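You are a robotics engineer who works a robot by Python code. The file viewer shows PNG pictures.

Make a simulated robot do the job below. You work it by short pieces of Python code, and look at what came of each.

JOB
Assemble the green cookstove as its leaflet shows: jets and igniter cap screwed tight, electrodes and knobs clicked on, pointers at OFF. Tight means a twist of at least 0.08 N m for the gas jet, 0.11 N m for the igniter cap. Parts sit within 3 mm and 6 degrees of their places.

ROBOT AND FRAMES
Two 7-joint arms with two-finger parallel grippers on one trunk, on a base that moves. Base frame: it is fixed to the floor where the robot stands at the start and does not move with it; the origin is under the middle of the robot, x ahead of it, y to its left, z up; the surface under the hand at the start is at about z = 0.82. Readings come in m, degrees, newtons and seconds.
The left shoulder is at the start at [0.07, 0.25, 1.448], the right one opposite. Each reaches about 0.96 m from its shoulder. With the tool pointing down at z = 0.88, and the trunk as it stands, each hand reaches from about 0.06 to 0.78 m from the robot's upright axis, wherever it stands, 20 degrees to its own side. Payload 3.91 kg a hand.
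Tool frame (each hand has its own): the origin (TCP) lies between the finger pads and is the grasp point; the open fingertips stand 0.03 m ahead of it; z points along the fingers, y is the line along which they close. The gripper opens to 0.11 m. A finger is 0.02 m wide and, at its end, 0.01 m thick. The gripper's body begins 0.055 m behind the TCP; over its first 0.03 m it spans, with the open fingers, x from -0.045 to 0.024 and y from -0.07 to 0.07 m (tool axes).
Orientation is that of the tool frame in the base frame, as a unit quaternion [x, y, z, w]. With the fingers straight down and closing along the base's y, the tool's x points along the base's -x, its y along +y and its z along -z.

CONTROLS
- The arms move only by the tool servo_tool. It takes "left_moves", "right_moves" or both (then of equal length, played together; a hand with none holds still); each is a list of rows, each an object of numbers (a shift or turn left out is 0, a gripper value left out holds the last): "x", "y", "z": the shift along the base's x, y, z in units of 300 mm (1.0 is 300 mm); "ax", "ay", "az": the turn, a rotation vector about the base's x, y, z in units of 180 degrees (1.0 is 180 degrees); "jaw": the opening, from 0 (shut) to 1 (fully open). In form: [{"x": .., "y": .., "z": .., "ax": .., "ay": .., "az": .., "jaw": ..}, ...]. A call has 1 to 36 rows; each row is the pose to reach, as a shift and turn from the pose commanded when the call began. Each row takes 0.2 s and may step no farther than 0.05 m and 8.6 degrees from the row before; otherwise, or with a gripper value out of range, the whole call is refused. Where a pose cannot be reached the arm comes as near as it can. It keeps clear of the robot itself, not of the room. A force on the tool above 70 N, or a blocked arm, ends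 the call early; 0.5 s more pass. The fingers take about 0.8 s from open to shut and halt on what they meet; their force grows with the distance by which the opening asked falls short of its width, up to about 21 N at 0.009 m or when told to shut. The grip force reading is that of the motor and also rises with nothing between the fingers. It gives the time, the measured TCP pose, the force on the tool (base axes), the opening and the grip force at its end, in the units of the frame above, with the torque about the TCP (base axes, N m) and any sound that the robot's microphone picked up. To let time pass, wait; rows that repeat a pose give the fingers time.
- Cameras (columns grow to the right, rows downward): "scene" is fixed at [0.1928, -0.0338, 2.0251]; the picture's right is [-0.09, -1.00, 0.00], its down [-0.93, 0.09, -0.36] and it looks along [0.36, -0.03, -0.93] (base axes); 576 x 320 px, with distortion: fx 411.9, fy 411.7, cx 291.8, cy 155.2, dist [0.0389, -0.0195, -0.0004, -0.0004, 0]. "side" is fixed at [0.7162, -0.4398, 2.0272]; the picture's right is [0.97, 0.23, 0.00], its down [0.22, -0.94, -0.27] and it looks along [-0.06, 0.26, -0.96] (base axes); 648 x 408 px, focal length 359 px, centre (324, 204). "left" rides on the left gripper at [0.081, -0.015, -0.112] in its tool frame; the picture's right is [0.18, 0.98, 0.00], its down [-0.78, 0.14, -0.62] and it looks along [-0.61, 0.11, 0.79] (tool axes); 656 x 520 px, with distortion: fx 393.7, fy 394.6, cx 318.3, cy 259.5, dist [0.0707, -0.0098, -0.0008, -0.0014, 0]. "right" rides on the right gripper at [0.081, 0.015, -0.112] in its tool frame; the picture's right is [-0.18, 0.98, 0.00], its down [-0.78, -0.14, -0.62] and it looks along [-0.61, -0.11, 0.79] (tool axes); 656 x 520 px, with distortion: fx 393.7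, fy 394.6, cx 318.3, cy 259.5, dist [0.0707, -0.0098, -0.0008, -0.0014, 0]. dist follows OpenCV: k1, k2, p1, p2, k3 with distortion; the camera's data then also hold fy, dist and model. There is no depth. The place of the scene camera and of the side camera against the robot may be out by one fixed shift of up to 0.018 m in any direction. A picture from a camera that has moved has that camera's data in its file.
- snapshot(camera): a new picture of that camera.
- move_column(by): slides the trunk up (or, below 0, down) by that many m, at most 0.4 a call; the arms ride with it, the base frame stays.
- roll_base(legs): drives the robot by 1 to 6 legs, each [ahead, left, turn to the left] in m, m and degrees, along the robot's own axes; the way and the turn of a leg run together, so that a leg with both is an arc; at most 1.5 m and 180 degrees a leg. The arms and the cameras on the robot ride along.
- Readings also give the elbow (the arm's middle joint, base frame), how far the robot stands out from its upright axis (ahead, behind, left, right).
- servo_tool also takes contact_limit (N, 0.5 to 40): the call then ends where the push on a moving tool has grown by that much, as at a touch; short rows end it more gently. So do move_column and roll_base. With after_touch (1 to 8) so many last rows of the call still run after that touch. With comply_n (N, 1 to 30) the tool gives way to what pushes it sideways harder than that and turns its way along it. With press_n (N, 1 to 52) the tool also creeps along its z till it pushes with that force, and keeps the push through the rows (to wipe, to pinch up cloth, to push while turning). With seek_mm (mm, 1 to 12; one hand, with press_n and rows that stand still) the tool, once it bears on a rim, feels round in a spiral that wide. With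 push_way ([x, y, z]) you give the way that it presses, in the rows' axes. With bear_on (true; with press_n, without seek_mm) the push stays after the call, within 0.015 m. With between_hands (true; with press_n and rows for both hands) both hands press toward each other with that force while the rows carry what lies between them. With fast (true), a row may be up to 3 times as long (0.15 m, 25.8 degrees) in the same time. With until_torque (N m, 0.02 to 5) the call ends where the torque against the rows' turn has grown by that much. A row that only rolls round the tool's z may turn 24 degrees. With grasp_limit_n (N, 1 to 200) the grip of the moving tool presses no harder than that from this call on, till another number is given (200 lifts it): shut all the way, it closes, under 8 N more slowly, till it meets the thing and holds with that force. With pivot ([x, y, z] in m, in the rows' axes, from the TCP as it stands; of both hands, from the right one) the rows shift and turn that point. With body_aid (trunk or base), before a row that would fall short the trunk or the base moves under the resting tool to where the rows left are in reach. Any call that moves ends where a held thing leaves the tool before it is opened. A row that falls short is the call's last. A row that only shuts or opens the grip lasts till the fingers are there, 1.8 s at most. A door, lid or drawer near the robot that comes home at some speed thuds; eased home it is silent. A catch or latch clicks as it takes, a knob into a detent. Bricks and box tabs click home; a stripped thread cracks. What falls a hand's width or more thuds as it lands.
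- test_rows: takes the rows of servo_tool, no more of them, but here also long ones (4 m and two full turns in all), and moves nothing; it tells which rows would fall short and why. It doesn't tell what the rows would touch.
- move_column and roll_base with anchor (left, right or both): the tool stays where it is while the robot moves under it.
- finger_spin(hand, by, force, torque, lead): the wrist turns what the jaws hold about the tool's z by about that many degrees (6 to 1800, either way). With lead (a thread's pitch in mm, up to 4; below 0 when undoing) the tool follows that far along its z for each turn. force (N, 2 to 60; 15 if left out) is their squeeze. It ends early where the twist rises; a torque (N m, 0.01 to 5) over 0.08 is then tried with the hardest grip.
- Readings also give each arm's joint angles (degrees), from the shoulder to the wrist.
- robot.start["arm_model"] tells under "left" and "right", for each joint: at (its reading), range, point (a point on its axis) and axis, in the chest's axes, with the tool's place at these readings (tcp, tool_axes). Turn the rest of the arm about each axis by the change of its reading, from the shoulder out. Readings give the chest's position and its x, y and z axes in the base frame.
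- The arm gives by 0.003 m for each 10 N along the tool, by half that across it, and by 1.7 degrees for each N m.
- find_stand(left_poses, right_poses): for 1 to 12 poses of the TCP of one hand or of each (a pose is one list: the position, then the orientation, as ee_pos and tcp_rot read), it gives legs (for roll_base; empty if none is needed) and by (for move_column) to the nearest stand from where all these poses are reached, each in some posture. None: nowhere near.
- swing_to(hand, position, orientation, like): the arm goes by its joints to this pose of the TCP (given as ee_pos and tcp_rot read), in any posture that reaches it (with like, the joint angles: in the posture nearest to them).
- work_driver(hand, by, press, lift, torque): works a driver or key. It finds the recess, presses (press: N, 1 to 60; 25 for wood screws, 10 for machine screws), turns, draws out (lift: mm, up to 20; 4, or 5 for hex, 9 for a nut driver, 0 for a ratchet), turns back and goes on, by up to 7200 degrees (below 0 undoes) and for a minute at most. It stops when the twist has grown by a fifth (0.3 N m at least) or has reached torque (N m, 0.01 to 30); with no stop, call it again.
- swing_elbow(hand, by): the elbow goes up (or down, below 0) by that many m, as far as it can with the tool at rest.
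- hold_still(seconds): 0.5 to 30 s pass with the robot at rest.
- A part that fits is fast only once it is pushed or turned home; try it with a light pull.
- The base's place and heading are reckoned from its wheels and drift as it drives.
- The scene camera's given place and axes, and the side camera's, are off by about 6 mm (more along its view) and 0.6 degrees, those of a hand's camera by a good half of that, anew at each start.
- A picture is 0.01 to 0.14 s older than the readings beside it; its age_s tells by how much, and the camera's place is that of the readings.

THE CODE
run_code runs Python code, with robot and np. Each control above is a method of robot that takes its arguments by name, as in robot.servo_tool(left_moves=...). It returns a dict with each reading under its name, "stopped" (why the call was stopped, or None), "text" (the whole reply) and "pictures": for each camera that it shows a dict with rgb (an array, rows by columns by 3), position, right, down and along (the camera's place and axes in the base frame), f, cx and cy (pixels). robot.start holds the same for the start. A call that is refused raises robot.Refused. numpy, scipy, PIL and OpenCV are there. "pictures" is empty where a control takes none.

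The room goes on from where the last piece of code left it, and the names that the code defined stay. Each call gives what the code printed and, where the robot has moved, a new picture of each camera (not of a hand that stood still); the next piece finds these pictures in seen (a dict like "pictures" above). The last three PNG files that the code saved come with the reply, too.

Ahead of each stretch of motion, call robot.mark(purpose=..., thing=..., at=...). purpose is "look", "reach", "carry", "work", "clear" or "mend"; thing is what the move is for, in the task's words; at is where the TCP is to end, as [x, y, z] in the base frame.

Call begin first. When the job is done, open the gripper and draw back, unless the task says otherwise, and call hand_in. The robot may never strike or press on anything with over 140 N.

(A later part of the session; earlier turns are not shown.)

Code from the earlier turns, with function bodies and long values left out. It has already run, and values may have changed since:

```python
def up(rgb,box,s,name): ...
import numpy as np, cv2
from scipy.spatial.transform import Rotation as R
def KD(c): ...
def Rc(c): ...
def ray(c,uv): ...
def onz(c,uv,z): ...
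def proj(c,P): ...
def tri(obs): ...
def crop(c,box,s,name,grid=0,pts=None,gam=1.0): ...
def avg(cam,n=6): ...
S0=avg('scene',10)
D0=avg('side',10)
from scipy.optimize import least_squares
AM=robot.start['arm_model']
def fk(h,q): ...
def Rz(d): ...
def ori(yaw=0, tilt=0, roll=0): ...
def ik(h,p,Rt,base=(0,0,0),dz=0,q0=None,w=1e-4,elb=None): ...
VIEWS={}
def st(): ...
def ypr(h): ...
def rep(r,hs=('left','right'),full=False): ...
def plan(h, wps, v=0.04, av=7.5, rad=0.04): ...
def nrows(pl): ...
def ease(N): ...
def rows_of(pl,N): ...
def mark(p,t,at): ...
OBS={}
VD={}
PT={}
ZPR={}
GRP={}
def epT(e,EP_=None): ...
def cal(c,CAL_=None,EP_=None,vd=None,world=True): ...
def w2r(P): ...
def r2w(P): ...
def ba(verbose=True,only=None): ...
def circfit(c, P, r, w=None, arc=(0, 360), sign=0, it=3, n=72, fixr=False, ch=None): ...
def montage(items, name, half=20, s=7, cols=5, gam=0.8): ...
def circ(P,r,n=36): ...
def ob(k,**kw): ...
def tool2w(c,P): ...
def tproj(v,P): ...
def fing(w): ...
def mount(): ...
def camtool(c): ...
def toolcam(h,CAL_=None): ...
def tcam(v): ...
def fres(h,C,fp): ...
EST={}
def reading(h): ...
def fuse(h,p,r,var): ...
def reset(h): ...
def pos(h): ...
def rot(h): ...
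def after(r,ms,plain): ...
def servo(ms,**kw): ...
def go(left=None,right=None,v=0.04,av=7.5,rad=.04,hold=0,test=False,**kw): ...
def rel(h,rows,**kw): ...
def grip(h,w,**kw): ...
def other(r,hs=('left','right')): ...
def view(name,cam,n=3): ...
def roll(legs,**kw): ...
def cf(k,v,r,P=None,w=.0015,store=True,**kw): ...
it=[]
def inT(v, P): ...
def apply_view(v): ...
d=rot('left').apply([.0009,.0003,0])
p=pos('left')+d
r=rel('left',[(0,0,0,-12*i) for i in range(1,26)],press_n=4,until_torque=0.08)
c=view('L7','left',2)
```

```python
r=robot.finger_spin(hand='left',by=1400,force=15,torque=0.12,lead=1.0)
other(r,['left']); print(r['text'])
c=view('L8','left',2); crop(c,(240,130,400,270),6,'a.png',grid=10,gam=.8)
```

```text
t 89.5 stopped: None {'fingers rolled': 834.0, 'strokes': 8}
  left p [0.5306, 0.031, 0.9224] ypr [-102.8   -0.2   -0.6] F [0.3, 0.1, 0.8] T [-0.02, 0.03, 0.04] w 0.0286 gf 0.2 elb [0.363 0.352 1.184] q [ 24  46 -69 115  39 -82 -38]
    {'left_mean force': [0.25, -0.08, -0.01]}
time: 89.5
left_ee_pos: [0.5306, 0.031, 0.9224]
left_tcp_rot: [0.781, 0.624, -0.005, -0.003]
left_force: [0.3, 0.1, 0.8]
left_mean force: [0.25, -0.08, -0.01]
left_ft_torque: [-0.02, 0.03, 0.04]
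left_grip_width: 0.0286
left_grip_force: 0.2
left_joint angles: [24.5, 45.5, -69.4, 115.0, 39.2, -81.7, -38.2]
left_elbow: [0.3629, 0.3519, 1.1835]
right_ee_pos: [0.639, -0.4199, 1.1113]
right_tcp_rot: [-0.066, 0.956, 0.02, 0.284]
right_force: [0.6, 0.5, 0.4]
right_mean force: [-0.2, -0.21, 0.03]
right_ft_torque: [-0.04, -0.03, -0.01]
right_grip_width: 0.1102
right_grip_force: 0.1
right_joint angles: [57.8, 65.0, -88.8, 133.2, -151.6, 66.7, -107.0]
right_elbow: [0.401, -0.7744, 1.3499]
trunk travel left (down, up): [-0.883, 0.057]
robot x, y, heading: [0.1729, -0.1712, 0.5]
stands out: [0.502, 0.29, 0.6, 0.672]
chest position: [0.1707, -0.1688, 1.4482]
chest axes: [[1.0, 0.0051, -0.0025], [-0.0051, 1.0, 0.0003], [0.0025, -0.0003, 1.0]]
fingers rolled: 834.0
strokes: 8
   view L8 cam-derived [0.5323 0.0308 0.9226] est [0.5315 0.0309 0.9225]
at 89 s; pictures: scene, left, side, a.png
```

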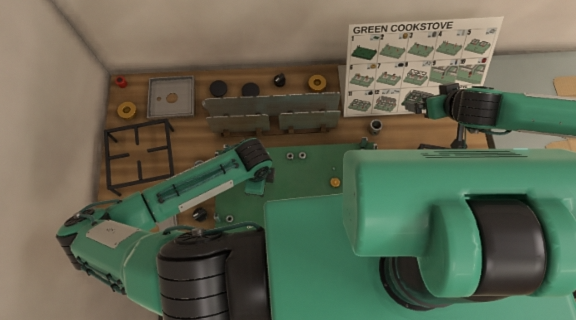

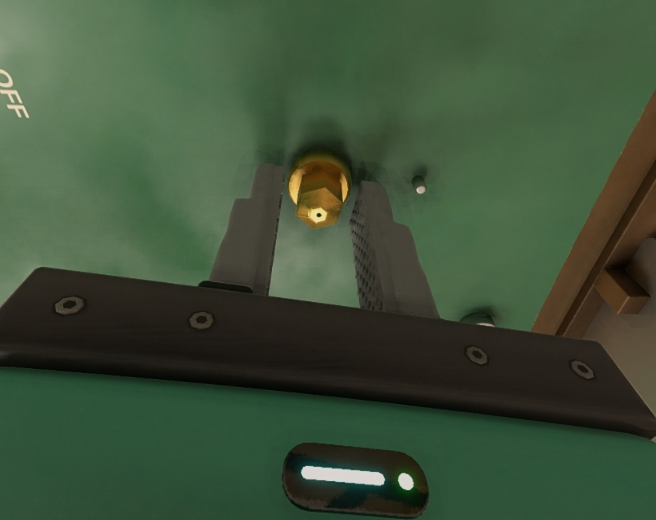

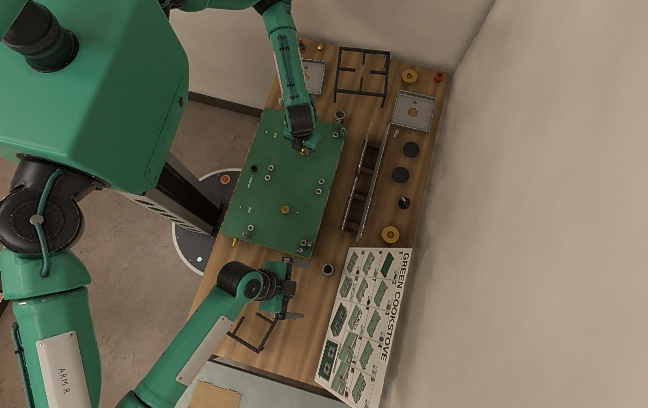

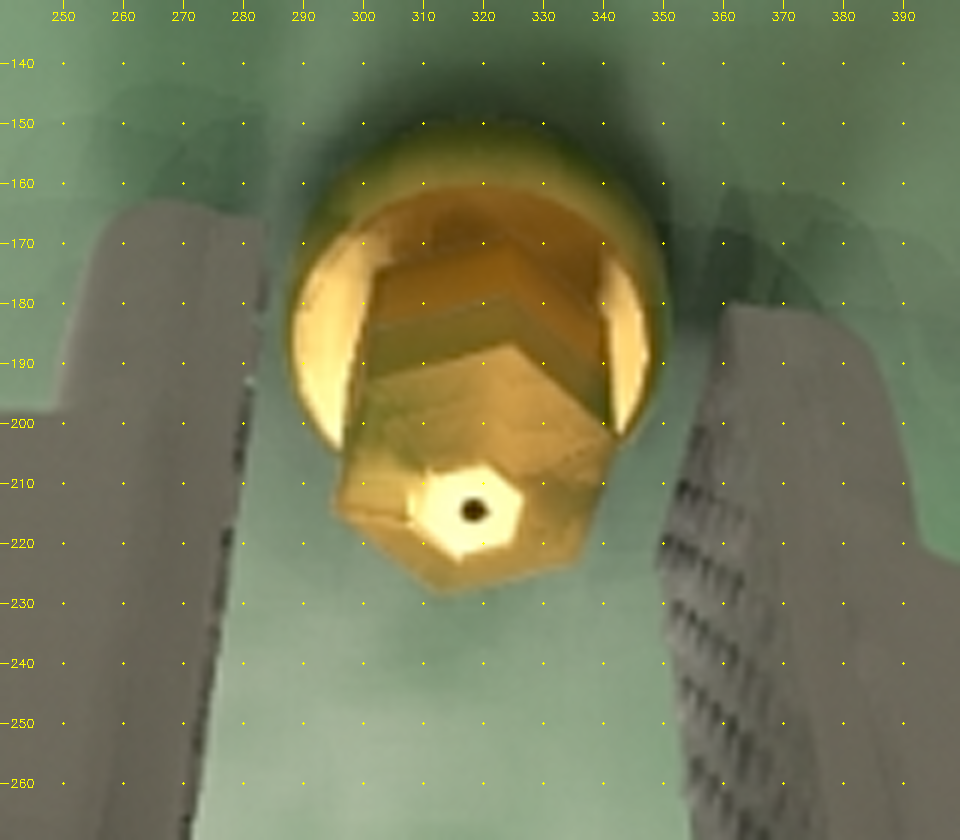

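```python
r=robot.finger_spin(hand='left',by=500,force=15,torque=0.12,lead=1.0)
other(r,['left']); print(r['text'].split('chest axes')[1])
c=view('L9','left',2); crop(c,(240,130,400,270),6,'a.png',grid=10,gam=.8)
```

```text
t 99.7 stopped: the twist at the wrist rose to the torque asked for {'fingers rolled': 16.0, 'strokes': 2}
  left p [0.5312, 0.0311, 0.9233] ypr [-121.8   -0.4   -0.9] F [0.5, 0.0, 0.0] T [-0.01, 0.0, 0.0] w 0.0293 gf 0.0 elb [0.376 0.358 1.196] q [ 28  46 -74 115  41 -80 -55]
    {'left_mean force': [-0.1, 0.19, -0.34]}
: [[1.0, 0.0051, -0.0027], [-0.0051, 1.0, 0.0003], [0.0027, -0.0003, 1.0]]
fingers rolled: 16.0
strokes: 2
stopped: the twist at the wrist rose to the torque asked for
   view L9 cam-derived [0.5314 0.0303 0.9244] est [0.5313 0.0307 0.9238]
at 100 s; pictures: scene, left, side, a.png
```

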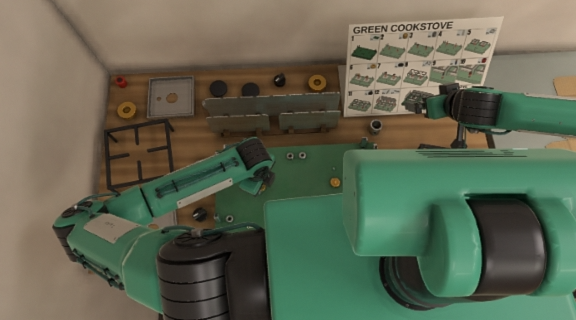

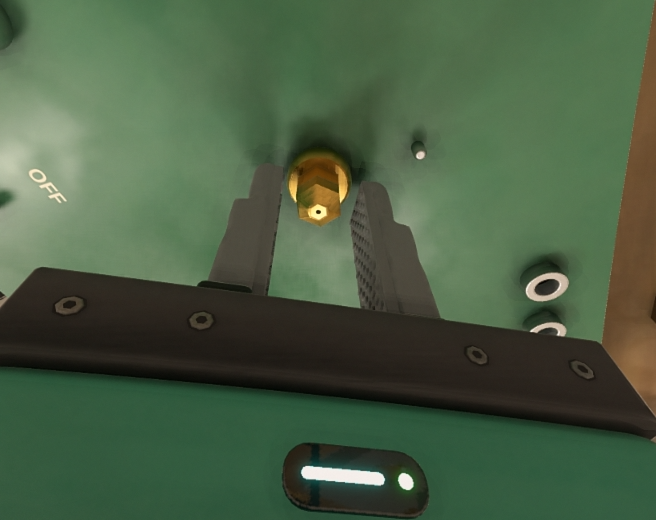

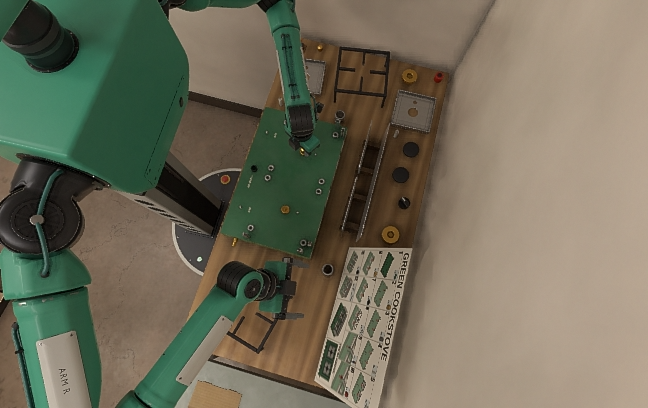

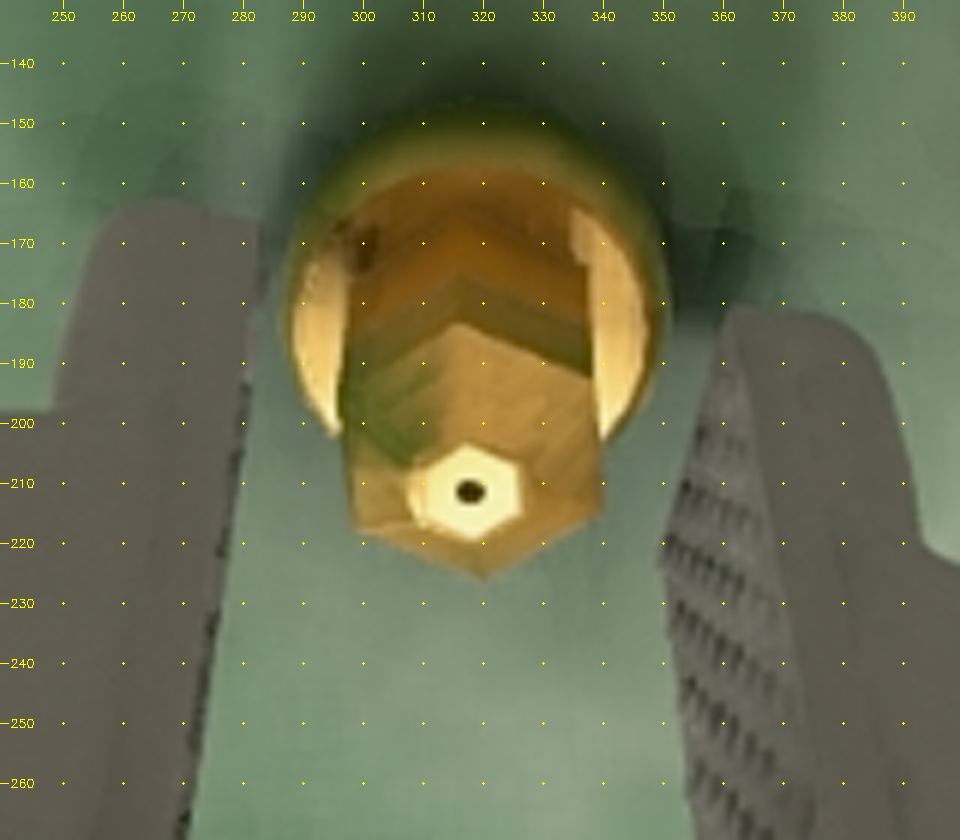

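```python
ob('jetB',S0=(104.2,224.2),D0=(319.7,47.3)); ob('battTop',S0=(99.7,247.5),D0=(300.2,39.5)); ob('elA',S0=(196.3,243),D0=(279.7,98.5)); ob('elB',S0=(203,102),D0=(396.5,131),L1=(317.3,131),L0=(155,241))
ob('capTop',S0=(119.2,79.3),D0=(439.3,74.5)); ob('trayA',S0=(152,230),D0=(304.2,76.7)); ob('trayAs',S0=(137.4,232.6),D0=(305.6,67))
ba(False,only=['jetB','battTop','elA','elB','capTop','trayA','trayAs'])
print('table left edge',onz(cal('L0'),[(519,0),(450,152),(383,303)],.82),onz(cal('S0'),[(87.7,273),(110,74)],.82))
def az(c,uv): 
    d=ray(c,uv); return np.array(c['position'][:2]),d[:2]/np.linalg.norm(d[:2])
crop(S0,(30,0,150,110),8,'a.png',grid=10,gam=1.2)
crop(D0,(420,0,520,110),8,'b.png',grid=10,gam=1.2)
crop(VIEWS['L1'],(470,60,656,300),4,'c.png',grid=20,gam=1.2)
```

```text
jetB [0.477  0.4853 0.8346] [1.3 2.5 4.1] {}
battTop [0.405  0.477  0.8689] [1.2 2.4 3.9] {}
elA [0.3928 0.219  0.8624] [1.  1.5 3.4] {}
elB [0.829  0.1921 0.8616] [1.2 0.9 2.1] {'L0': 1.3}
capTop [0.9418 0.4603 0.8514] [2.1 2.5 3.9] {}
trayA [0.4488 0.3529 0.8241] [1.1 1.9 3.8] {}
trayAs [0.4445 0.3925 0.8284] [1.2 2.1 3.8] {}
table left edge [[0.5344 0.5168 0.82  ]
 [0.6765 0.5129 0.82  ]
 [0.9193 0.5066 0.82  ]] [[0.3474 0.5268 0.82  ]
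 [0.985  0.5047 0.82  ]]
at 100 s; pictures: a.png, b.png, c.png
```

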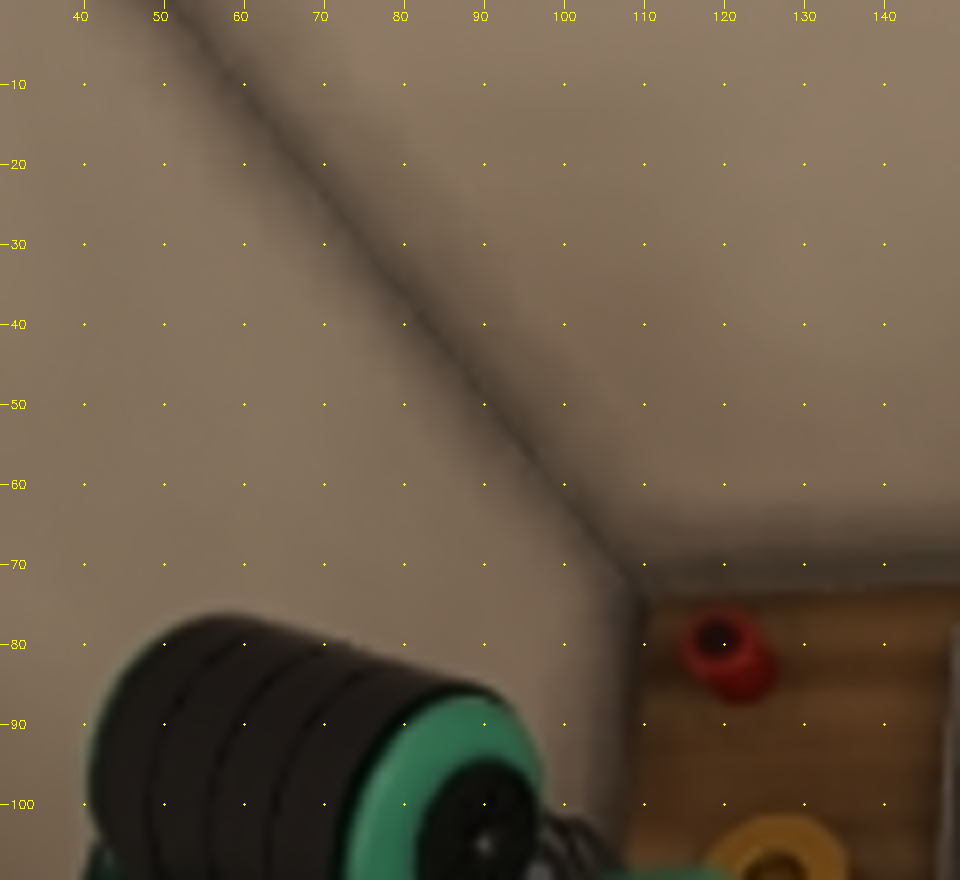

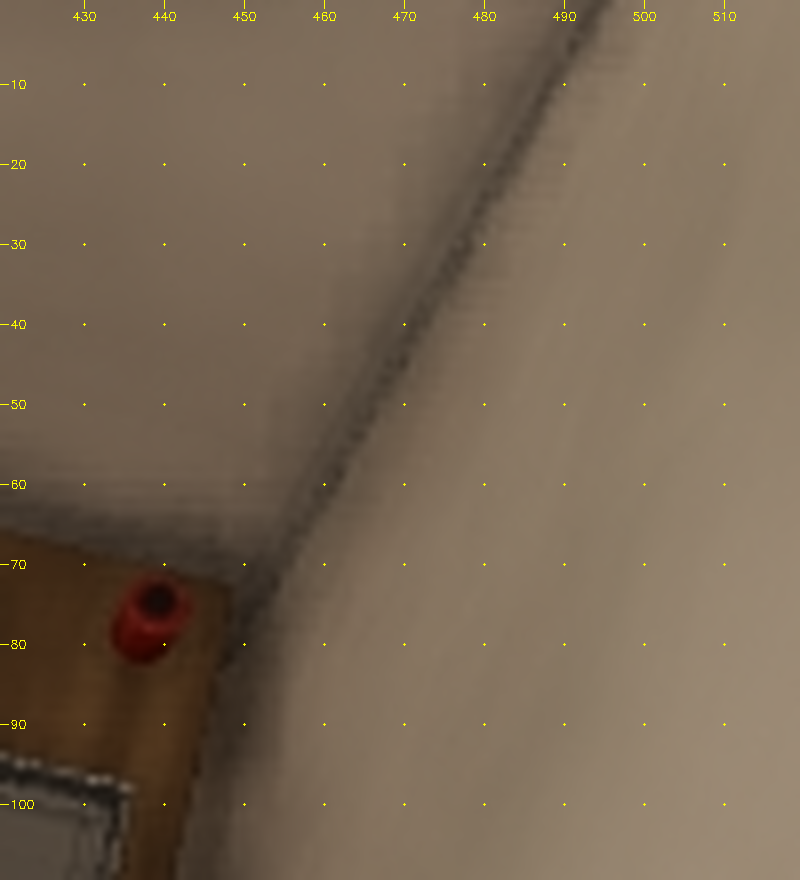

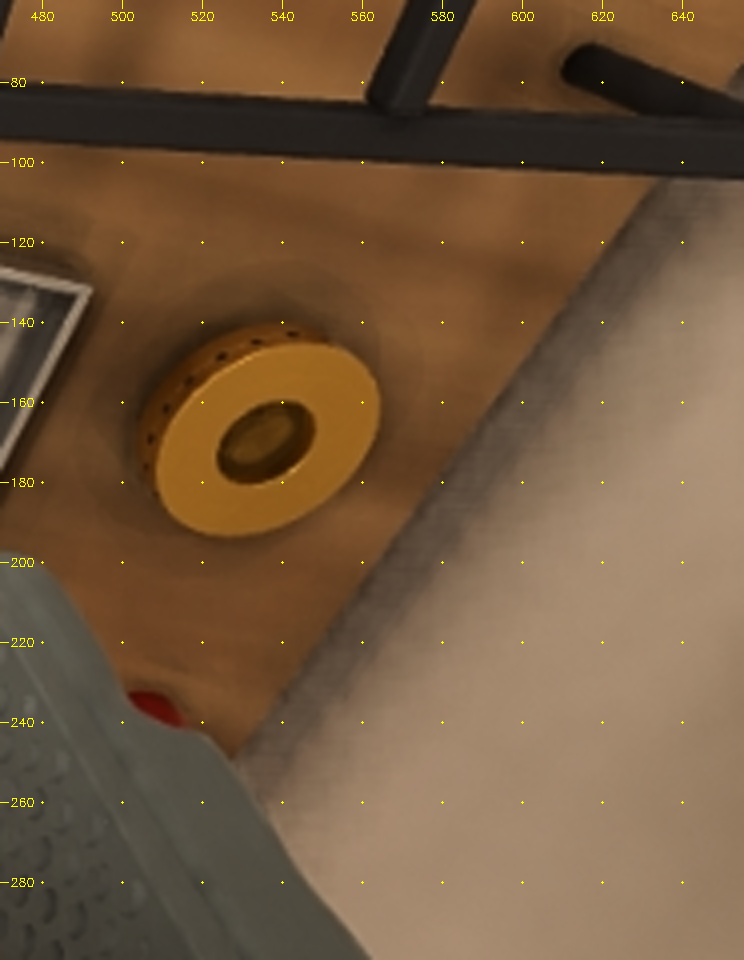

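```python
def vline(obs):
    A=[];b=[]
    for c,uv in obs:
        o,d=az(c,uv); n=np.array([-d[1],d[0]]);A.append(n);b.append(n@o)
    return np.linalg.lstsq(np.array(A),np.array(b),rcond=None)[0]
print(vline([(cal('S0'),u) for u in[(51,0),(80,36),(100,61)]]+[(cal('D0'),u) for u in[(494,0),(470,43),(460,61)]]))
print(onz(cal('D0'),[(135,85),(200,102),(258,116)],0.),onz(cal('S0'),[(167,285),(167.5,315)],0.))
print(onz(cal('D0'),[(135,77),(200,93.5),(258,108)],0.08),onz(cal('S0'),[(160,285),(159.5,315)],0.08))
crop(avg('side',3),(200,60,330,220),6,'a.png',grid=10)
crop(S0,(20,70,160,170),8,'b.png',grid=10)
```

```text
[1.0023 0.5169]
[[-0.7696  0.5861  0.    ]
 [-0.327   0.5662  0.    ]
 [ 0.0555  0.5566  0.    ]] [[0.363  0.545  0.    ]
 [0.2329 0.5403 0.    ]]
[[-0.7314  0.5986  0.08  ]
 [-0.3043  0.5819  0.08  ]
 [ 0.0667  0.5688  0.08  ]] [[0.3593 0.5529 0.08  ]
 [0.2348 0.552  0.08  ]]
at 100 s; pictures: a.png, b.png
```

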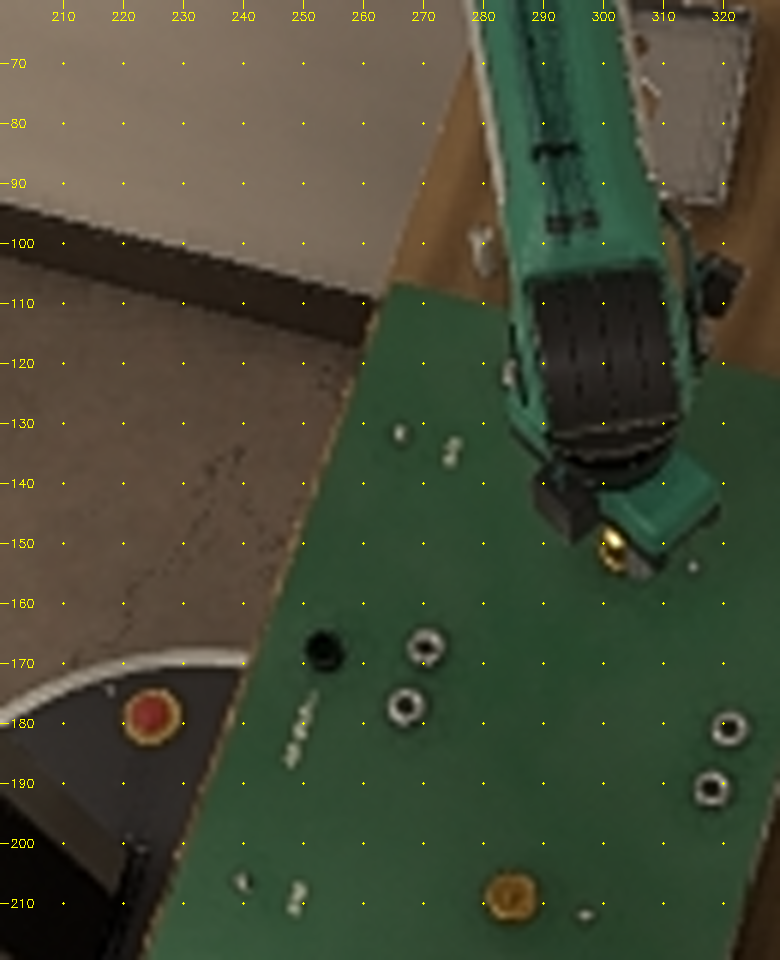

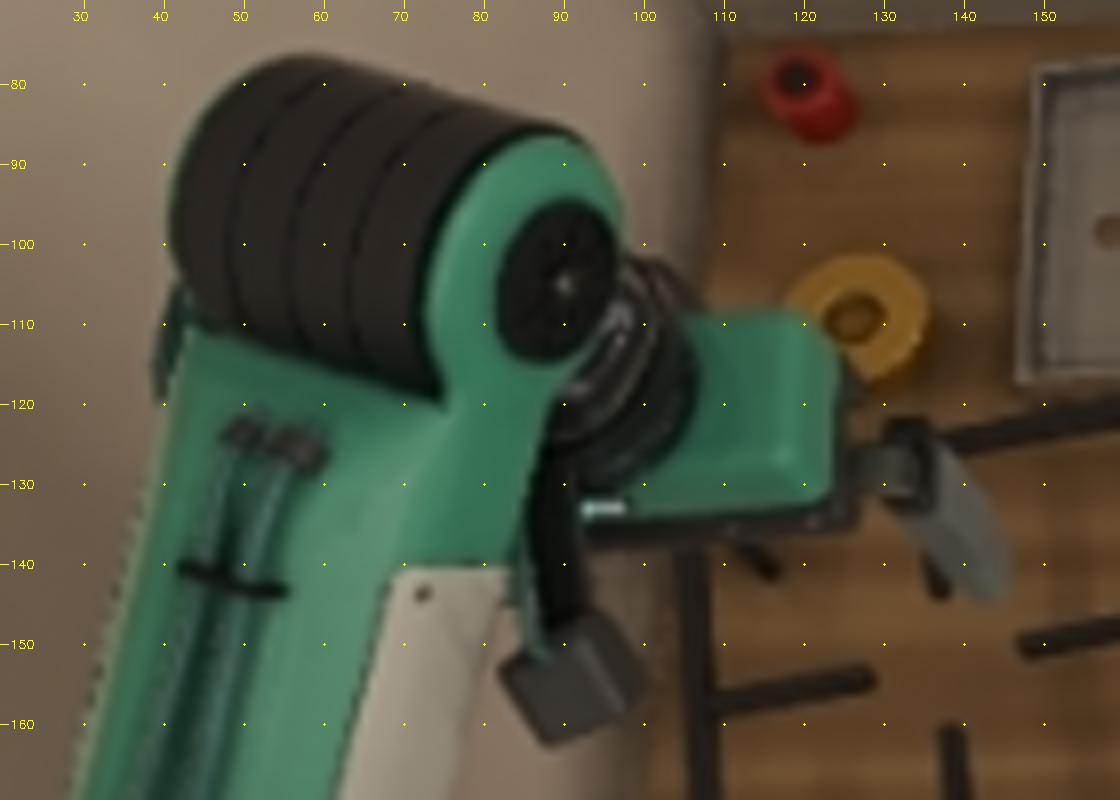

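```python
src8='''
def jac(h,q):
    m=AM[h]; Rm=np.eye(3); t=np.zeros(3); A=[];Pp=[]
    for i in range(7):
        a=np.array(m['axis'][i]);a=a/np.linalg.norm(a);p=np.array(m['point'][i])
        Pp.append(Rm@p+t);A.append(Rm@a)
        Ri=R.from_rotvec(a*np.radians(q[i]-m['at'][i])).as_matrix()
        t=Rm@(p-Ri@p)+t; Rm=Rm@Ri
    tcp=Rm@np.array(m['tcp'])+t; A=np.array(A);Pp=np.array(Pp)
    return np.vstack([np.cross(A,tcp-Pp).T,A.T]),tcp,Rm@np.array(m['tool_axes']).T,Pp
def simul(h,q,path,chest=None,W=np.ones(7)):
    # path: list of (pos,rot); least-norm following
    q=np.array(q,float); chest=np.array(st()['chest position'] if chest is None else chest); out=[]
    lo,hi=np.array(AM[h]['range']).T
    for p,r in path:
        for k in range(4):
            J,t,T,Pp=jac(h,q); e=np.r_[p-chest-t,R.from_matrix(r.as_matrix()@T.T).as_rotvec()]
            w=W.copy()
            for kk in range(3):
                dq=np.degrees(w*((J*w).T@np.linalg.solve((J*w)@(J*w).T+1e-5*np.eye(6),e)))
                bad=((q+dq>hi)|(q+dq<lo))&(w>1e-3)
                if not bad.any(): break
                w[bad]=1e-3
            q=np.clip(q+dq,lo,hi)
        out.append(np.r_[q,Pp[3]+chest,np.linalg.norm(e[:3])])
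    return np.array(out)
def predict(h,wps,**kw):
    pl=plan(h,wps,**kw); k=np.linspace(0,len(pl['PP'])-1,40).astype(int)
    o=simul(h,st()[h+'_joint angles'],[(pl['PP'][i],pl['RR'][int(i)]) for i in k])
    print('pred q',np.round(o[-1,:7]),'elbow',np.round(o[-1,7:10],3),'max y %.3f min z %.3f err %.4f'%(o[:,8].max(),o[:,9].min(),o[:,10].max()))
    return o
'''
open('lib.py','a').write(src8); exec(src8)
def line(p0,y0,p1,y1,n=30): return [(np.array(p0)+(np.array(p1)-p0)*t,ori(y0+(y1-y0)*t)) for t in np.linspace(0,1,n)]
print(np.round(simul('left',[35.4,34.7,-22.6,95.5,45.7,-114.7,24],line([.7672,.18,1.137],0,[.53,.16,1.04],0))[-1],2),'real 4 60 -32 129 51 -90 48')
print(np.round(simul('left',[4,60,-32,129,51,-90,48],line([.53,.16,1.04],0,[.556,.21,.915],72))[-1],2),'real -7 45 -19 108 39 -83 98')
print(np.round(simul('left',[-1,30,-35,116,24,-96,114],line([.53,.031,.925],72,[.53,.031,.925],-228))[-1],2),'real 52 47 -104 116 46 -68 -147')
wp=[([.531,.031,.99],ori(-110)),([.50,.2,1.0],ori(-10),.036),([.477,.40,.96],ori(90,10)),([.477,.485,.86],ori(90,10))]
o=predict('left',wp); print(np.round(o[::3],2))
```

```text
[  -6.42   45.02  -13.38  127.89   42.5  -102.7    35.29    0.22    0.36    1.16    0.  ] real 4 60 -32 129 51 -90 48
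[ -6.68  45.76 -19.84 107.63  39.5  -83.02  98.49   0.22   0.36   1.17   0.  ] real -7 45 -19 108 39 -83 98
[  54.02   46.83 -105.93  115.11   46.42  -66.21 -146.43    0.47    0.36    1.28    0.  ] real 52 47 -104 116 46 -68 -147
pred q [ -9.  74. -39.  84.  58. -44. 107.] elbow [0.233 0.461 1.326] max y 0.478 min z 1.197 err 0.0000
[[ 28.04  46.37 -73.48 114.36  41.16 -79.92 -55.57   0.38   0.36   1.2    0.  ]
 [ 28.26  47.18 -71.98 117.2   41.89 -82.2  -51.5    0.38   0.36   1.2    0.  ]
 [ 28.53  47.93 -70.42 119.95  42.77 -84.5  -47.37   0.38   0.36   1.21   0.  ]
 [ 28.45  49.17 -68.94 122.18  43.54 -85.84 -43.76   0.38   0.37   1.21   0.  ]
 [ 23.7   53.87 -62.54 124.91  44.59 -85.65 -23.64   0.35   0.39   1.22   0.  ]
 [ 16.41  60.89 -54.78 126.09  46.38 -81.66   1.15   0.31   0.42   1.25   0.  ]
 [  8.89  68.25 -47.52 126.    49.4  -75.76  26.8    0.28   0.45   1.29   0.  ]
 [  1.05  75.61 -42.13 124.13  50.73 -67.51  53.25   0.25   0.46   1.34   0.  ]
 [ -5.97  81.58 -39.11 120.03  50.1  -59.36  81.65   0.24   0.47   1.38   0.  ]
 [-10.45  85.47 -37.88 114.34  51.34 -53.6  108.61   0.24   0.48   1.4    0.  ]
 [-12.23  85.39 -37.6  106.92  53.92 -50.58 126.     0.24   0.48   1.4    0.  ]
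 [-12.08  82.42 -38.07 100.19  55.14 -47.93 120.56   0.24   0.47   1.38   0.  ]
 [-11.    78.31 -38.5   92.54  56.45 -45.95 114.19   0.23   0.47   1.35   0.  ]
 [ -9.16  73.92 -38.99  84.18  58.36 -44.12 107.     0.23   0.46   1.33   0.  ]]
at 100 s; pictures: none, as the robot has not moved
```

```python
src9='''
def family(h,p,r,n=12,q0=None):
    # postures along the elbow's circle for one tool pose
    chest=np.array(st()['chest position']); q0=st()[h+'_joint angles'] if q0 is None else q0
    lo,hi=np.array(AM[h]['range']).T
    q=ikc(h,p,r,q0); out=[q]
    for sg in(1,-1):
        qq=q.copy(); prev=None
        for k in range(60):
            J=jac(h,qq)[0]; nv=np.linalg.svd(J)[2][-1]
            if prev is None: nv=nv*sg
            elif nv@prev<0: nv=-nv
            prev=nv; q2=qq+4*nv
            if (q2<lo+2).any() or (q2>hi-2).any(): break
            qq=simul(h,q2,[(np.array(p),r)])[-1,:7]
            out=out+[qq] if sg>0 else [qq]+out
    return np.array([np.r_[q,fk(h,q)[2][3]+chest] for q in out])
def ikc(h,p,r,q0):
    chest=np.array(st()['chest position']); lo,hi=np.array(AM[h]['range']).T; q0=np.clip(np.array(q0,float),lo+1.1,hi-1.1)
    def f(q):
        a,b,_=fk(h,q); return np.r_[(a+chest-p)*10,R.from_matrix(b@r.as_matrix().T).as_rotvec(),1e-4*(q-q0)]
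    return least_squares(f,q0,bounds=(lo+1,hi-1)).x
def jpath(h,qa,qb,n=11):
    chest=np.array(st()['chest position']); o=[]
    for t in np.linspace(0,1,n):
        a,b,P=fk(h,np.array(qa)*(1-t)+np.array(qb)*t); o.append(np.r_[a+chest,np.degrees(np.arccos(-b[2,2])),P[3]+chest,P[5]+chest])
    return np.array(o)
'''
open('lib.py','a').write(src9); exec(src9)
F=family('left',np.array([.477,.44,.945]),ori(90,10),q0=[-10,50,-10,100,40,-70,90]); print(np.round(F[::2],2))
qa=simul('left',st()['left_joint angles'],[(np.array([.531,.031,z]),rot('left')) for z in(.94,.96,.98)])[-1,:7]
i=np.argmin(np.abs(F[:,8]-.37)+(F[:,9]>1.25)); qb=F[i,:7]; print(qb)
print(np.round(jpath('left',qa,qb),3))
```

```text
[[  65.76   -1.25  119.84  102.14  -53.21  -59.45  -25.69    0.6     0.09    1.28]
 [  61.88   -3.3   115.8   102.14  -51.31  -63.18  -22.4     0.59    0.07    1.25]
 [  57.89   -5.05  111.67  102.14  -49.27  -66.78  -19.11    0.57    0.06    1.23]
 [  53.82   -6.48  107.45  102.14  -47.08  -70.22  -15.8     0.56    0.05    1.21]
 [  49.69   -7.61  103.18  102.14  -44.76  -73.51  -12.45    0.54    0.05    1.19]
 [  45.52   -8.41   98.87  102.15  -42.3   -76.63   -9.05    0.52    0.04    1.17]
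 [  41.33   -8.9    94.54  102.15  -39.71  -79.58   -5.59    0.5     0.04    1.15]
 [  37.13   -9.07   90.21  102.15  -36.99  -82.35   -2.05    0.48    0.04    1.13]
 [  32.96   -8.93   85.91  102.15  -34.13  -84.93    1.58    0.46    0.04    1.12]
 [  28.84   -8.48   81.65  102.15  -31.13  -87.31    5.31    0.43    0.04    1.1 ]
 [  24.77   -7.74   77.45  102.15  -27.99  -89.48    9.14    0.41    0.05    1.09]
 [  20.78   -6.71   73.33  102.15  -24.73  -91.44   13.08    0.38    0.05    1.08]
 [  16.89   -5.4    69.3   102.15  -21.33  -93.16   17.13    0.36    0.06    1.07]
 [  13.11   -3.82   65.38  102.15  -17.81  -94.63   21.28    0.34    0.07    1.06]
 [   9.45   -1.99   61.57  102.15  -14.19  -95.85   25.53    0.31    0.08    1.06]
 [   5.91    0.07   57.88  102.15  -10.46  -96.79   29.86    0.29    0.1     1.05]
 [   2.49    2.37   54.31  102.15   -6.66  -97.45   34.27    0.27    0.11    1.05]
 [  -0.79    4.88   50.86  102.15   -2.8   -97.81   38.74    0.25    0.13    1.05]
 [  -3.95    7.59   47.53  102.15    1.1   -97.88   43.24    0.22    0.15    1.05]
 [  -6.99   10.49   44.3   102.15    5.02  -97.64   47.77    0.2     0.17    1.06]
 [  -9.91   13.59   41.19  102.15    8.93  -97.09   52.3     0.19    0.19    1.07]
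 [ -12.72   16.86   38.16  102.15   12.81  -96.23   56.82    0.17    0.21    1.08]
 [ -15.42   20.29   35.23  102.15   16.65  -95.05   61.3     0.15    0.23    1.09]
 [ -18.02   23.9    32.37  102.15   20.42  -93.57   65.74    0.14    0.25    1.1 ]
 [ -20.53   27.66   29.57  102.16   24.09  -91.78   70.11    0.13    0.27    1.12]
 [ -22.93   31.56   26.84  102.16   27.65  -89.7    74.4     0.12    0.3     1.13]
 [ -25.25   35.6    24.15  102.16   31.09  -87.34   78.6     0.12    0.32    1.15]
 [ -27.47   39.77   21.5   102.16   34.39  -84.7    82.7     0.11    0.34    1.17]
 [ -29.58   44.06   18.88  102.16   37.53  -81.82   86.7     0.11    0.36    1.19]
 [ -31.59   48.44   16.25  102.16   40.51  -78.7    90.6     0.12    0.38    1.22]
 [ -33.47   52.92   13.61  102.16   43.32  -75.37   94.41    0.12    0.4     1.24]
 [ -35.2    57.46   10.91  102.16   45.96  -71.86   98.11    0.13    0.42    1.26]
 [ -36.73   62.05    8.11  102.16   48.41  -68.18  101.74    0.14    0.43    1.29]
 [ -37.97   66.67    5.11  102.16   50.66  -64.37  105.28    0.16    0.45    1.31]
 [ -38.74   71.25    1.76  102.16   52.69  -60.5   108.73    0.17    0.46    1.34]
 [ -38.68   75.65   -2.19  102.16   54.46  -56.68  112.03    0.19    0.47    1.36]
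 [ -37.23   79.52   -7.04  102.16   55.85  -53.26  114.94    0.21    0.47    1.38]
 [ -34.09   82.36  -12.7   102.16   56.79  -50.67  117.13    0.22    0.48    1.39]
 [ -29.74   84.18  -18.69  102.16   57.35  -48.97  118.57    0.23    0.48    1.4 ]
 [ -24.81   85.31  -24.68  102.16   57.69  -47.86  119.51    0.24    0.48    1.4 ]
 [ -19.6    86.06  -30.62  102.16   57.92  -47.09  120.17    0.24    0.48    1.41]
 [ -14.26   86.58  -36.5   102.16   58.07  -46.53  120.65    0.24    0.48    1.41]
 [  -8.84   86.95  -42.34  102.16   58.19  -46.09  121.03    0.25    0.48    1.41]
 [  -3.37   87.23  -48.15  102.16   58.29  -45.73  121.34    0.25    0.48    1.41]
 [   2.14   87.43  -53.94  102.16   58.37  -45.43  121.6     0.25    0.48    1.42]
 [   7.66   87.59  -59.71  102.16   58.43  -45.16  121.83    0.25    0.48    1.42]
 [  13.2    87.71  -65.47  102.16   58.49  -44.93  122.03    0.25    0.48    1.42]
 [  18.75   87.79  -71.23  102.16   58.54  -44.72  122.22    0.25    0.48    1.42]
 [  24.31   87.85  -76.97  102.16   58.59  -44.51  122.39    0.26    0.48    1.42]
 [  29.87   87.89  -82.72  102.16   58.64  -44.32  122.56    0.26    0.48    1.42]
 [  35.44   87.91  -88.46  102.16   58.68  -44.13  122.72    0.26    0.48    1.42]
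 [  41.     87.9   -94.2   102.16   58.73  -43.95  122.89    0.26    0.48    1.42]
 [  46.56   87.88  -99.94  102.16   58.77  -43.76  123.05    0.26    0.48    1.42]
 [  52.13   87.83 -105.69  102.16   58.81  -43.56  123.22    0.26    0.48    1.42]
 [  57.68   87.76 -111.44  102.16   58.86  -43.35  123.41    0.26    0.48    1.43]
 [  63.23   87.66 -117.2   102.16   58.91  -43.13  123.6     0.26    0.48    1.43]
 [  68.76   87.52 -122.96  102.16   58.96  -42.88  123.82    0.26    0.48    1.43]
 [  74.27   87.34 -128.74  102.16   59.02  -42.6   124.07    0.27    0.48    1.43]
 [  79.76   87.11 -134.54  102.16   59.09  -42.27  124.36    0.27    0.48    1.43]
 [  85.21   86.79 -140.36  102.16   59.16  -41.88  124.72    0.27    0.48    1.43]]
[-30.6013  46.2387  17.5664 102.1575  39.0424 -80.2876  88.6655]
[[0.531 0.031 0.98  0.98  0.386 0.367 1.214 0.534 0.031 1.17 ]
 [0.547 0.042 0.976 1.851 0.363 0.367 1.2   0.548 0.048 1.166]
 [0.562 0.061 0.971 3.249 0.338 0.367 1.189 0.559 0.071 1.16 ]
 [0.572 0.088 0.964 4.089 0.311 0.367 1.181 0.567 0.1   1.153]
 [0.578 0.122 0.956 4.327 0.284 0.368 1.175 0.57  0.134 1.146]
 [0.579 0.164 0.949 4.015 0.256 0.368 1.172 0.569 0.173 1.138]
 [0.573 0.211 0.941 3.357 0.228 0.369 1.173 0.562 0.216 1.131]
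 [0.56  0.264 0.936 3.03  0.199 0.37  1.176 0.55  0.262 1.126]
 [0.539 0.321 0.934 4.136 0.17  0.371 1.183 0.531 0.31  1.124]
 [0.511 0.38  0.937 6.634 0.142 0.372 1.192 0.507 0.358 1.125]
 [0.477 0.44  0.945 9.994 0.115 0.373 1.205 0.477 0.407 1.132]]
at 100 s; pictures: none, as the robot has not moved
```

```python
mark('clear','gas jet',[.531,.031,1.0])
go(left=[([.531,.031,1.0],ori(-115),.036)])
tp=np.array([.477,.44,.985]); tr=ori(90,10)
F=family('left',tp,tr,q0=[-20,30,25,105,25,-90,70]); i=np.argmin(np.abs(F[:,8]-.33)+(F[:,9]>1.25)+(F[:,7]>.3)); qb=F[i,:7]; print(F[i])
J=jpath('left',st()['left_joint angles'],qb); print(np.round(J,3))
assert J[:,2].min()>.975 and J[:,5].max()<.40
mark('reach','gas jet',[.477,.485,.854])
r=robot.swing_to(hand='left',position=list(tp),orientation=list(tr.as_quat()),like=list(qb)); other(r,['left']); print(r['stands out'])
c=view('L10','left',3)
crop(c,(100,0,560,300),3,'a.png',grid=20,gam=.8,pts=[proj(cal('L10'),PT[k]) for k in('jetB','battTop','trayAs')])
```

```text
t 100.5 stopped: None {"left joints allow a turn about the tool's z of": [140.0, -290.0]}
  left p [0.5301, 0.0333, 1.0004] ypr [-115.     0.     0.2] F [-0.1, 0.6, 0.2] T [0.0, 0.0, -0.04] w 0.0364 gf 0.1 elb [0.383 0.376 1.212] q [ 30  49 -69 125  44 -88 -46]
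    est [0.5306 0.0321 1.0002]
[-25.8517  36.6037  27.5635 106.781   32.9332 -92.6758  78.7748   0.1158   0.3256   1.1572]
[[0.529 0.029 1.003 0.657 0.383 0.37  1.215 0.527 0.029 1.193]
 [0.555 0.035 1.006 3.397 0.364 0.365 1.199 0.545 0.041 1.196]
 [0.577 0.051 1.008 5.544 0.343 0.36  1.184 0.562 0.061 1.197]
 [0.595 0.076 1.008 7.015 0.32  0.355 1.171 0.575 0.087 1.197]
 [0.607 0.11  1.006 7.807 0.295 0.351 1.16  0.583 0.12  1.194]
 [0.611 0.153 1.001 7.963 0.268 0.346 1.152 0.586 0.16  1.19 ]
 [0.606 0.203 0.995 7.608 0.239 0.342 1.147 0.581 0.204 1.184]
 [0.591 0.258 0.989 7.033 0.21  0.338 1.145 0.569 0.253 1.178]
 [0.565 0.318 0.984 6.811 0.179 0.334 1.146 0.547 0.304 1.173]
 [0.526 0.379 0.982 7.698 0.147 0.33  1.15  0.516 0.356 1.17 ]
 [0.477 0.44  0.985 9.994 0.116 0.326 1.157 0.477 0.407 1.172]]
t 103.9 stopped: None 
  left p [0.4772, 0.4414, 0.985] ypr [89.9 -9.9  0. ] F [-0.5, -1.0, 0.2] T [-0.02, 0.0, -0.01] w 0.0364 gf 0.0 elb [0.113 0.325 1.153] q [-26  36  28 108  32 -93  78]
[0.502, 0.29, 0.642, 0.671]
   view L10 cam-derived [0.4777 0.4391 0.9854] est [0.4774 0.4402 0.9852]
at 104 s; pictures: scene, left, side, a.png
```

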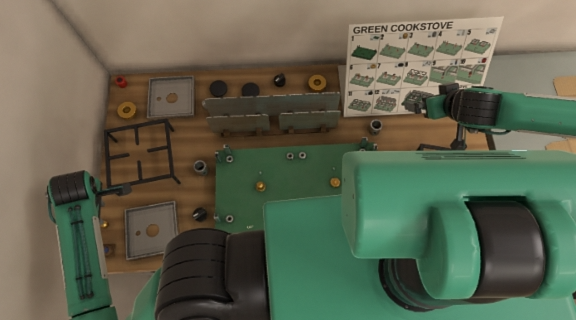

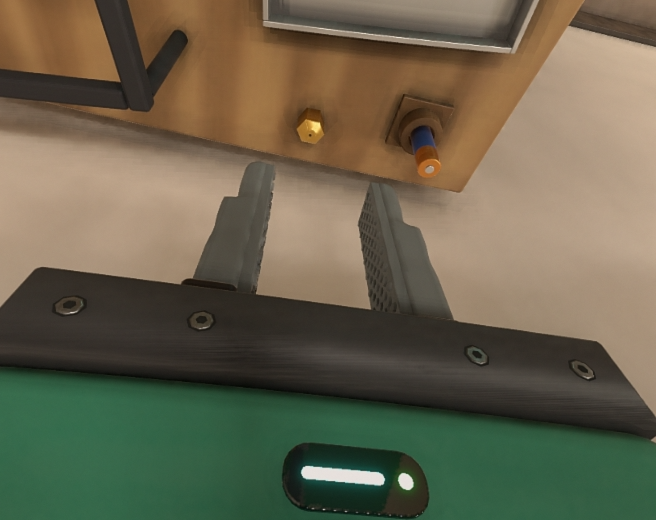

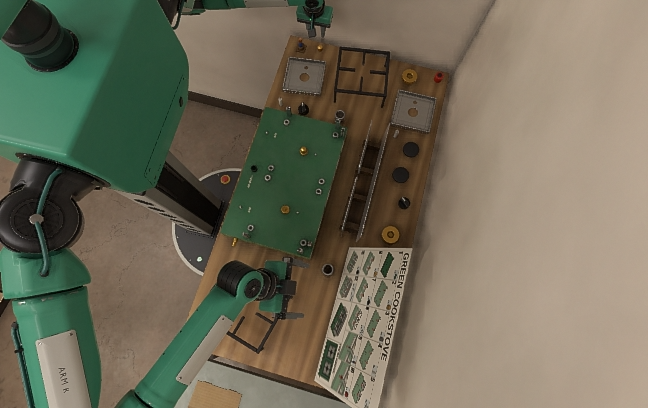

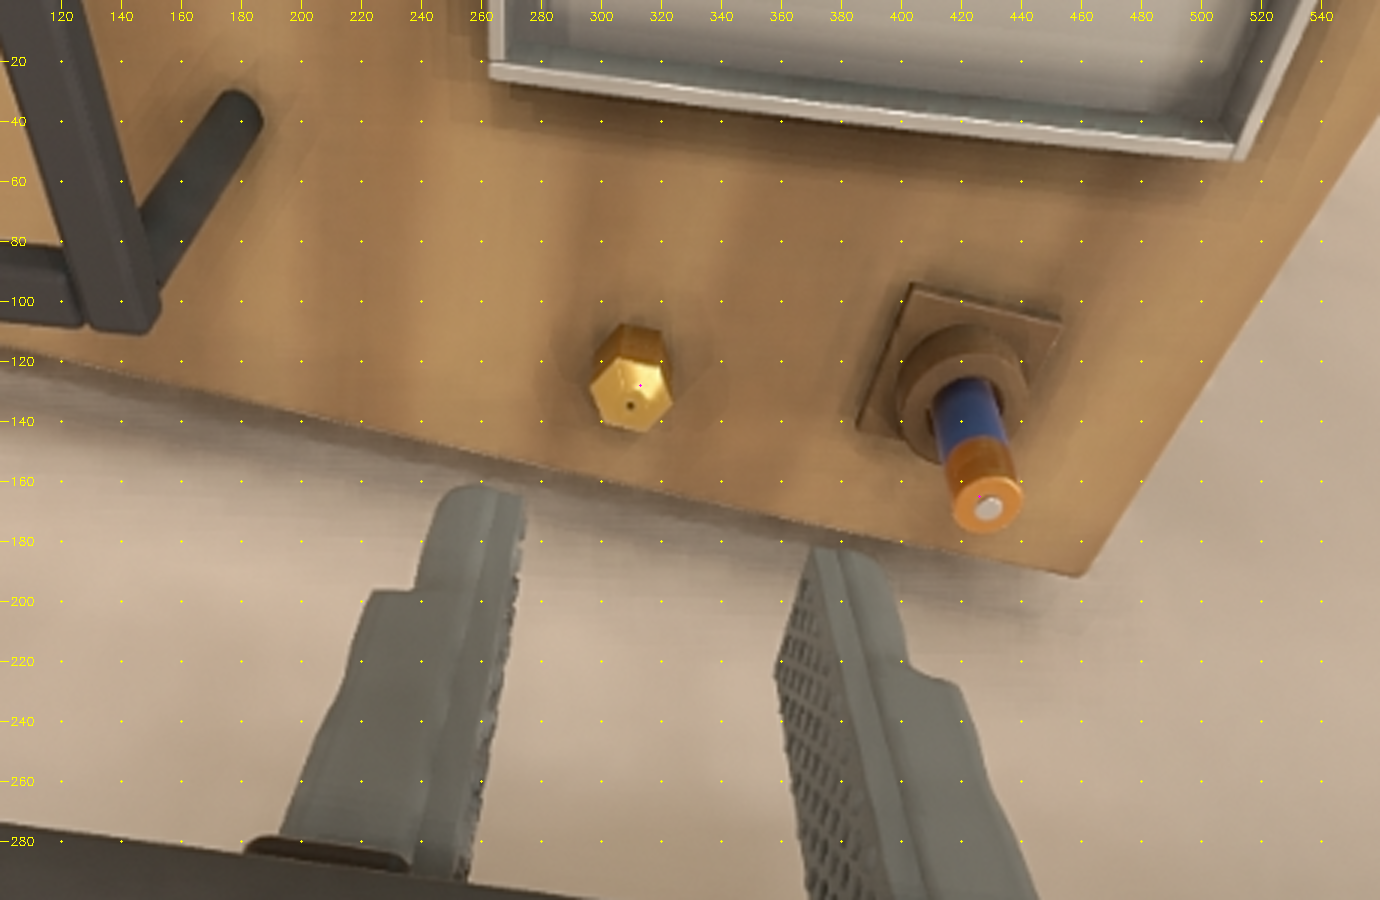

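```python
ob('jetB',L10=(309.7,134.8)); ZPR['jetB']=(.8396,.0005); ob('battTop',L10=(429,169.2))
ob('gA_FL',S0=(108.3,187.3),L0=(460,43),L10=(139,104),D0=(340.5,46.5))
ob('trayAbl',S0=(124.5,209.5),D0=(325.3,61.3),L10=(263,25.5)); ob('trayAfl',S0=(126,259),D0=(288,57),L10=(514,53))
ba(False,only=['jetB','battTop','gA_FL','trayAbl','trayAfl'])
crop(VIEWS['L10'],(285,100,335,150),16,'a.png',grid=5)
V=onz(cal('L10'),[(305.3,118.3),(318.7,120.3),(323.7,133),(315,143.5),(302,141),(296.3,129)],.834)
d=V-V.mean(0); print(V.mean(0),np.linalg.norm(d,axis=1),np.degrees(np.arctan2(d[:,1],d[:,0]))%60)
```

```text
jetB [0.4781 0.4865 0.8395] [0.8 1.  0.5] {'S0': 1.3}
battTop [0.4042 0.475  0.8749] [0.9 1.3 2. ] {}
gA_FL [0.5639 0.4517 0.9017] [0.9 1.4 2.6] {'D0': 1.1}
trayAbl [0.5141 0.4283 0.8386] [0.7 1.4 3.4] {}
trayAfl [0.3718 0.4165 0.8373] [1. 1. 2.] {}
[0.4781 0.4874 0.834 ] [0.0097 0.0098 0.0094 0.01   0.0097 0.0096] [59.2231  3.8141  2.52   59.5436  2.9921  2.3719]
at 104 s; pictures: a.png
```

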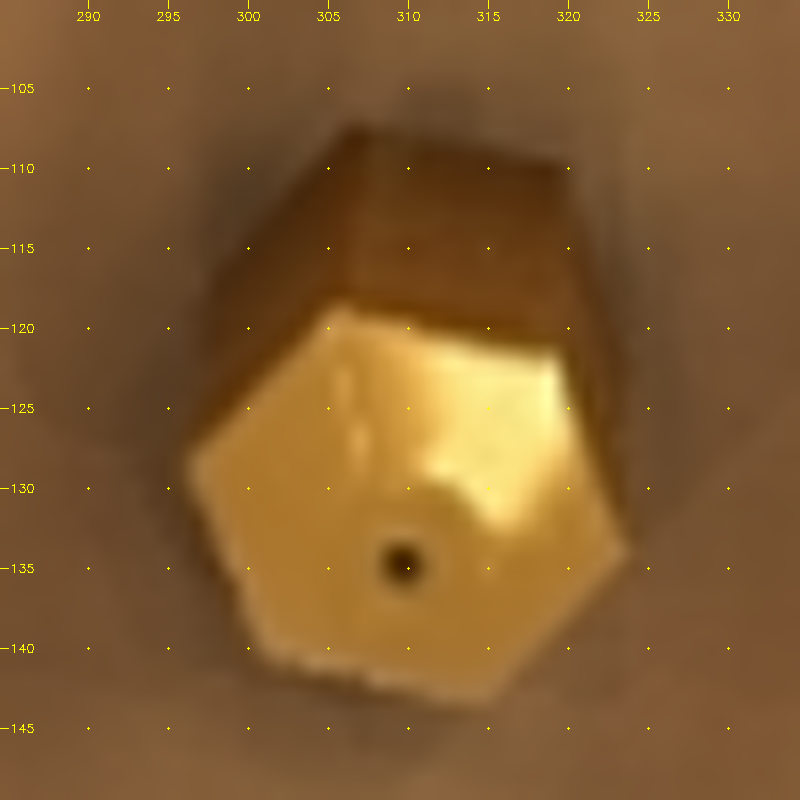

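```python
Rg=ori(62,20); G=np.array([.4781,.4868,.833]); tcp=G-Rg.apply([0,0,.0215]); print(tcp)
pre=tcp-Rg.apply([0,0,.045])
predict('left',[(pre,Rg),(tcp,Rg)])
r=go(left=[(pre,Rg,.034)]); print(r['stands out'],r['robot x, y, heading'])
c=view('L11','left',3)
crop(c,(240,100,400,240),6,'a.png',grid=10,gam=.8,pts=[proj(cal('L11'),PT[k]) for k in('jetB',)])
```

```text
[0.4746 0.4803 0.8532]
pred q [-27.  37.  16.  89.  25. -60.  55.] elbow [0.109 0.326 1.158] max y 0.331 min z 1.153 err 0.0000
t 105.5 stopped: None {"left joints allow a turn about the tool's z of": [280.0, -270.0]}
  left p [0.4684, 0.4664, 0.8945] ypr [ 62.1 -20.    0. ] F [0.0, -0.3, -0.2] T [0.0, 0.01, -0.03] w 0.0342 gf 0.1 elb [0.087 0.328 1.171] q [-32  37  20  98  26 -65  57]
    est [0.468  0.4665 0.8949]
[0.502, 0.29, 0.663, 0.671] [0.1729, -0.1712, 0.5]
   view L11 cam-derived [0.4679 0.4659 0.8959] est [0.468  0.4663 0.8952]
at 106 s; pictures: scene, left, side, a.png
```

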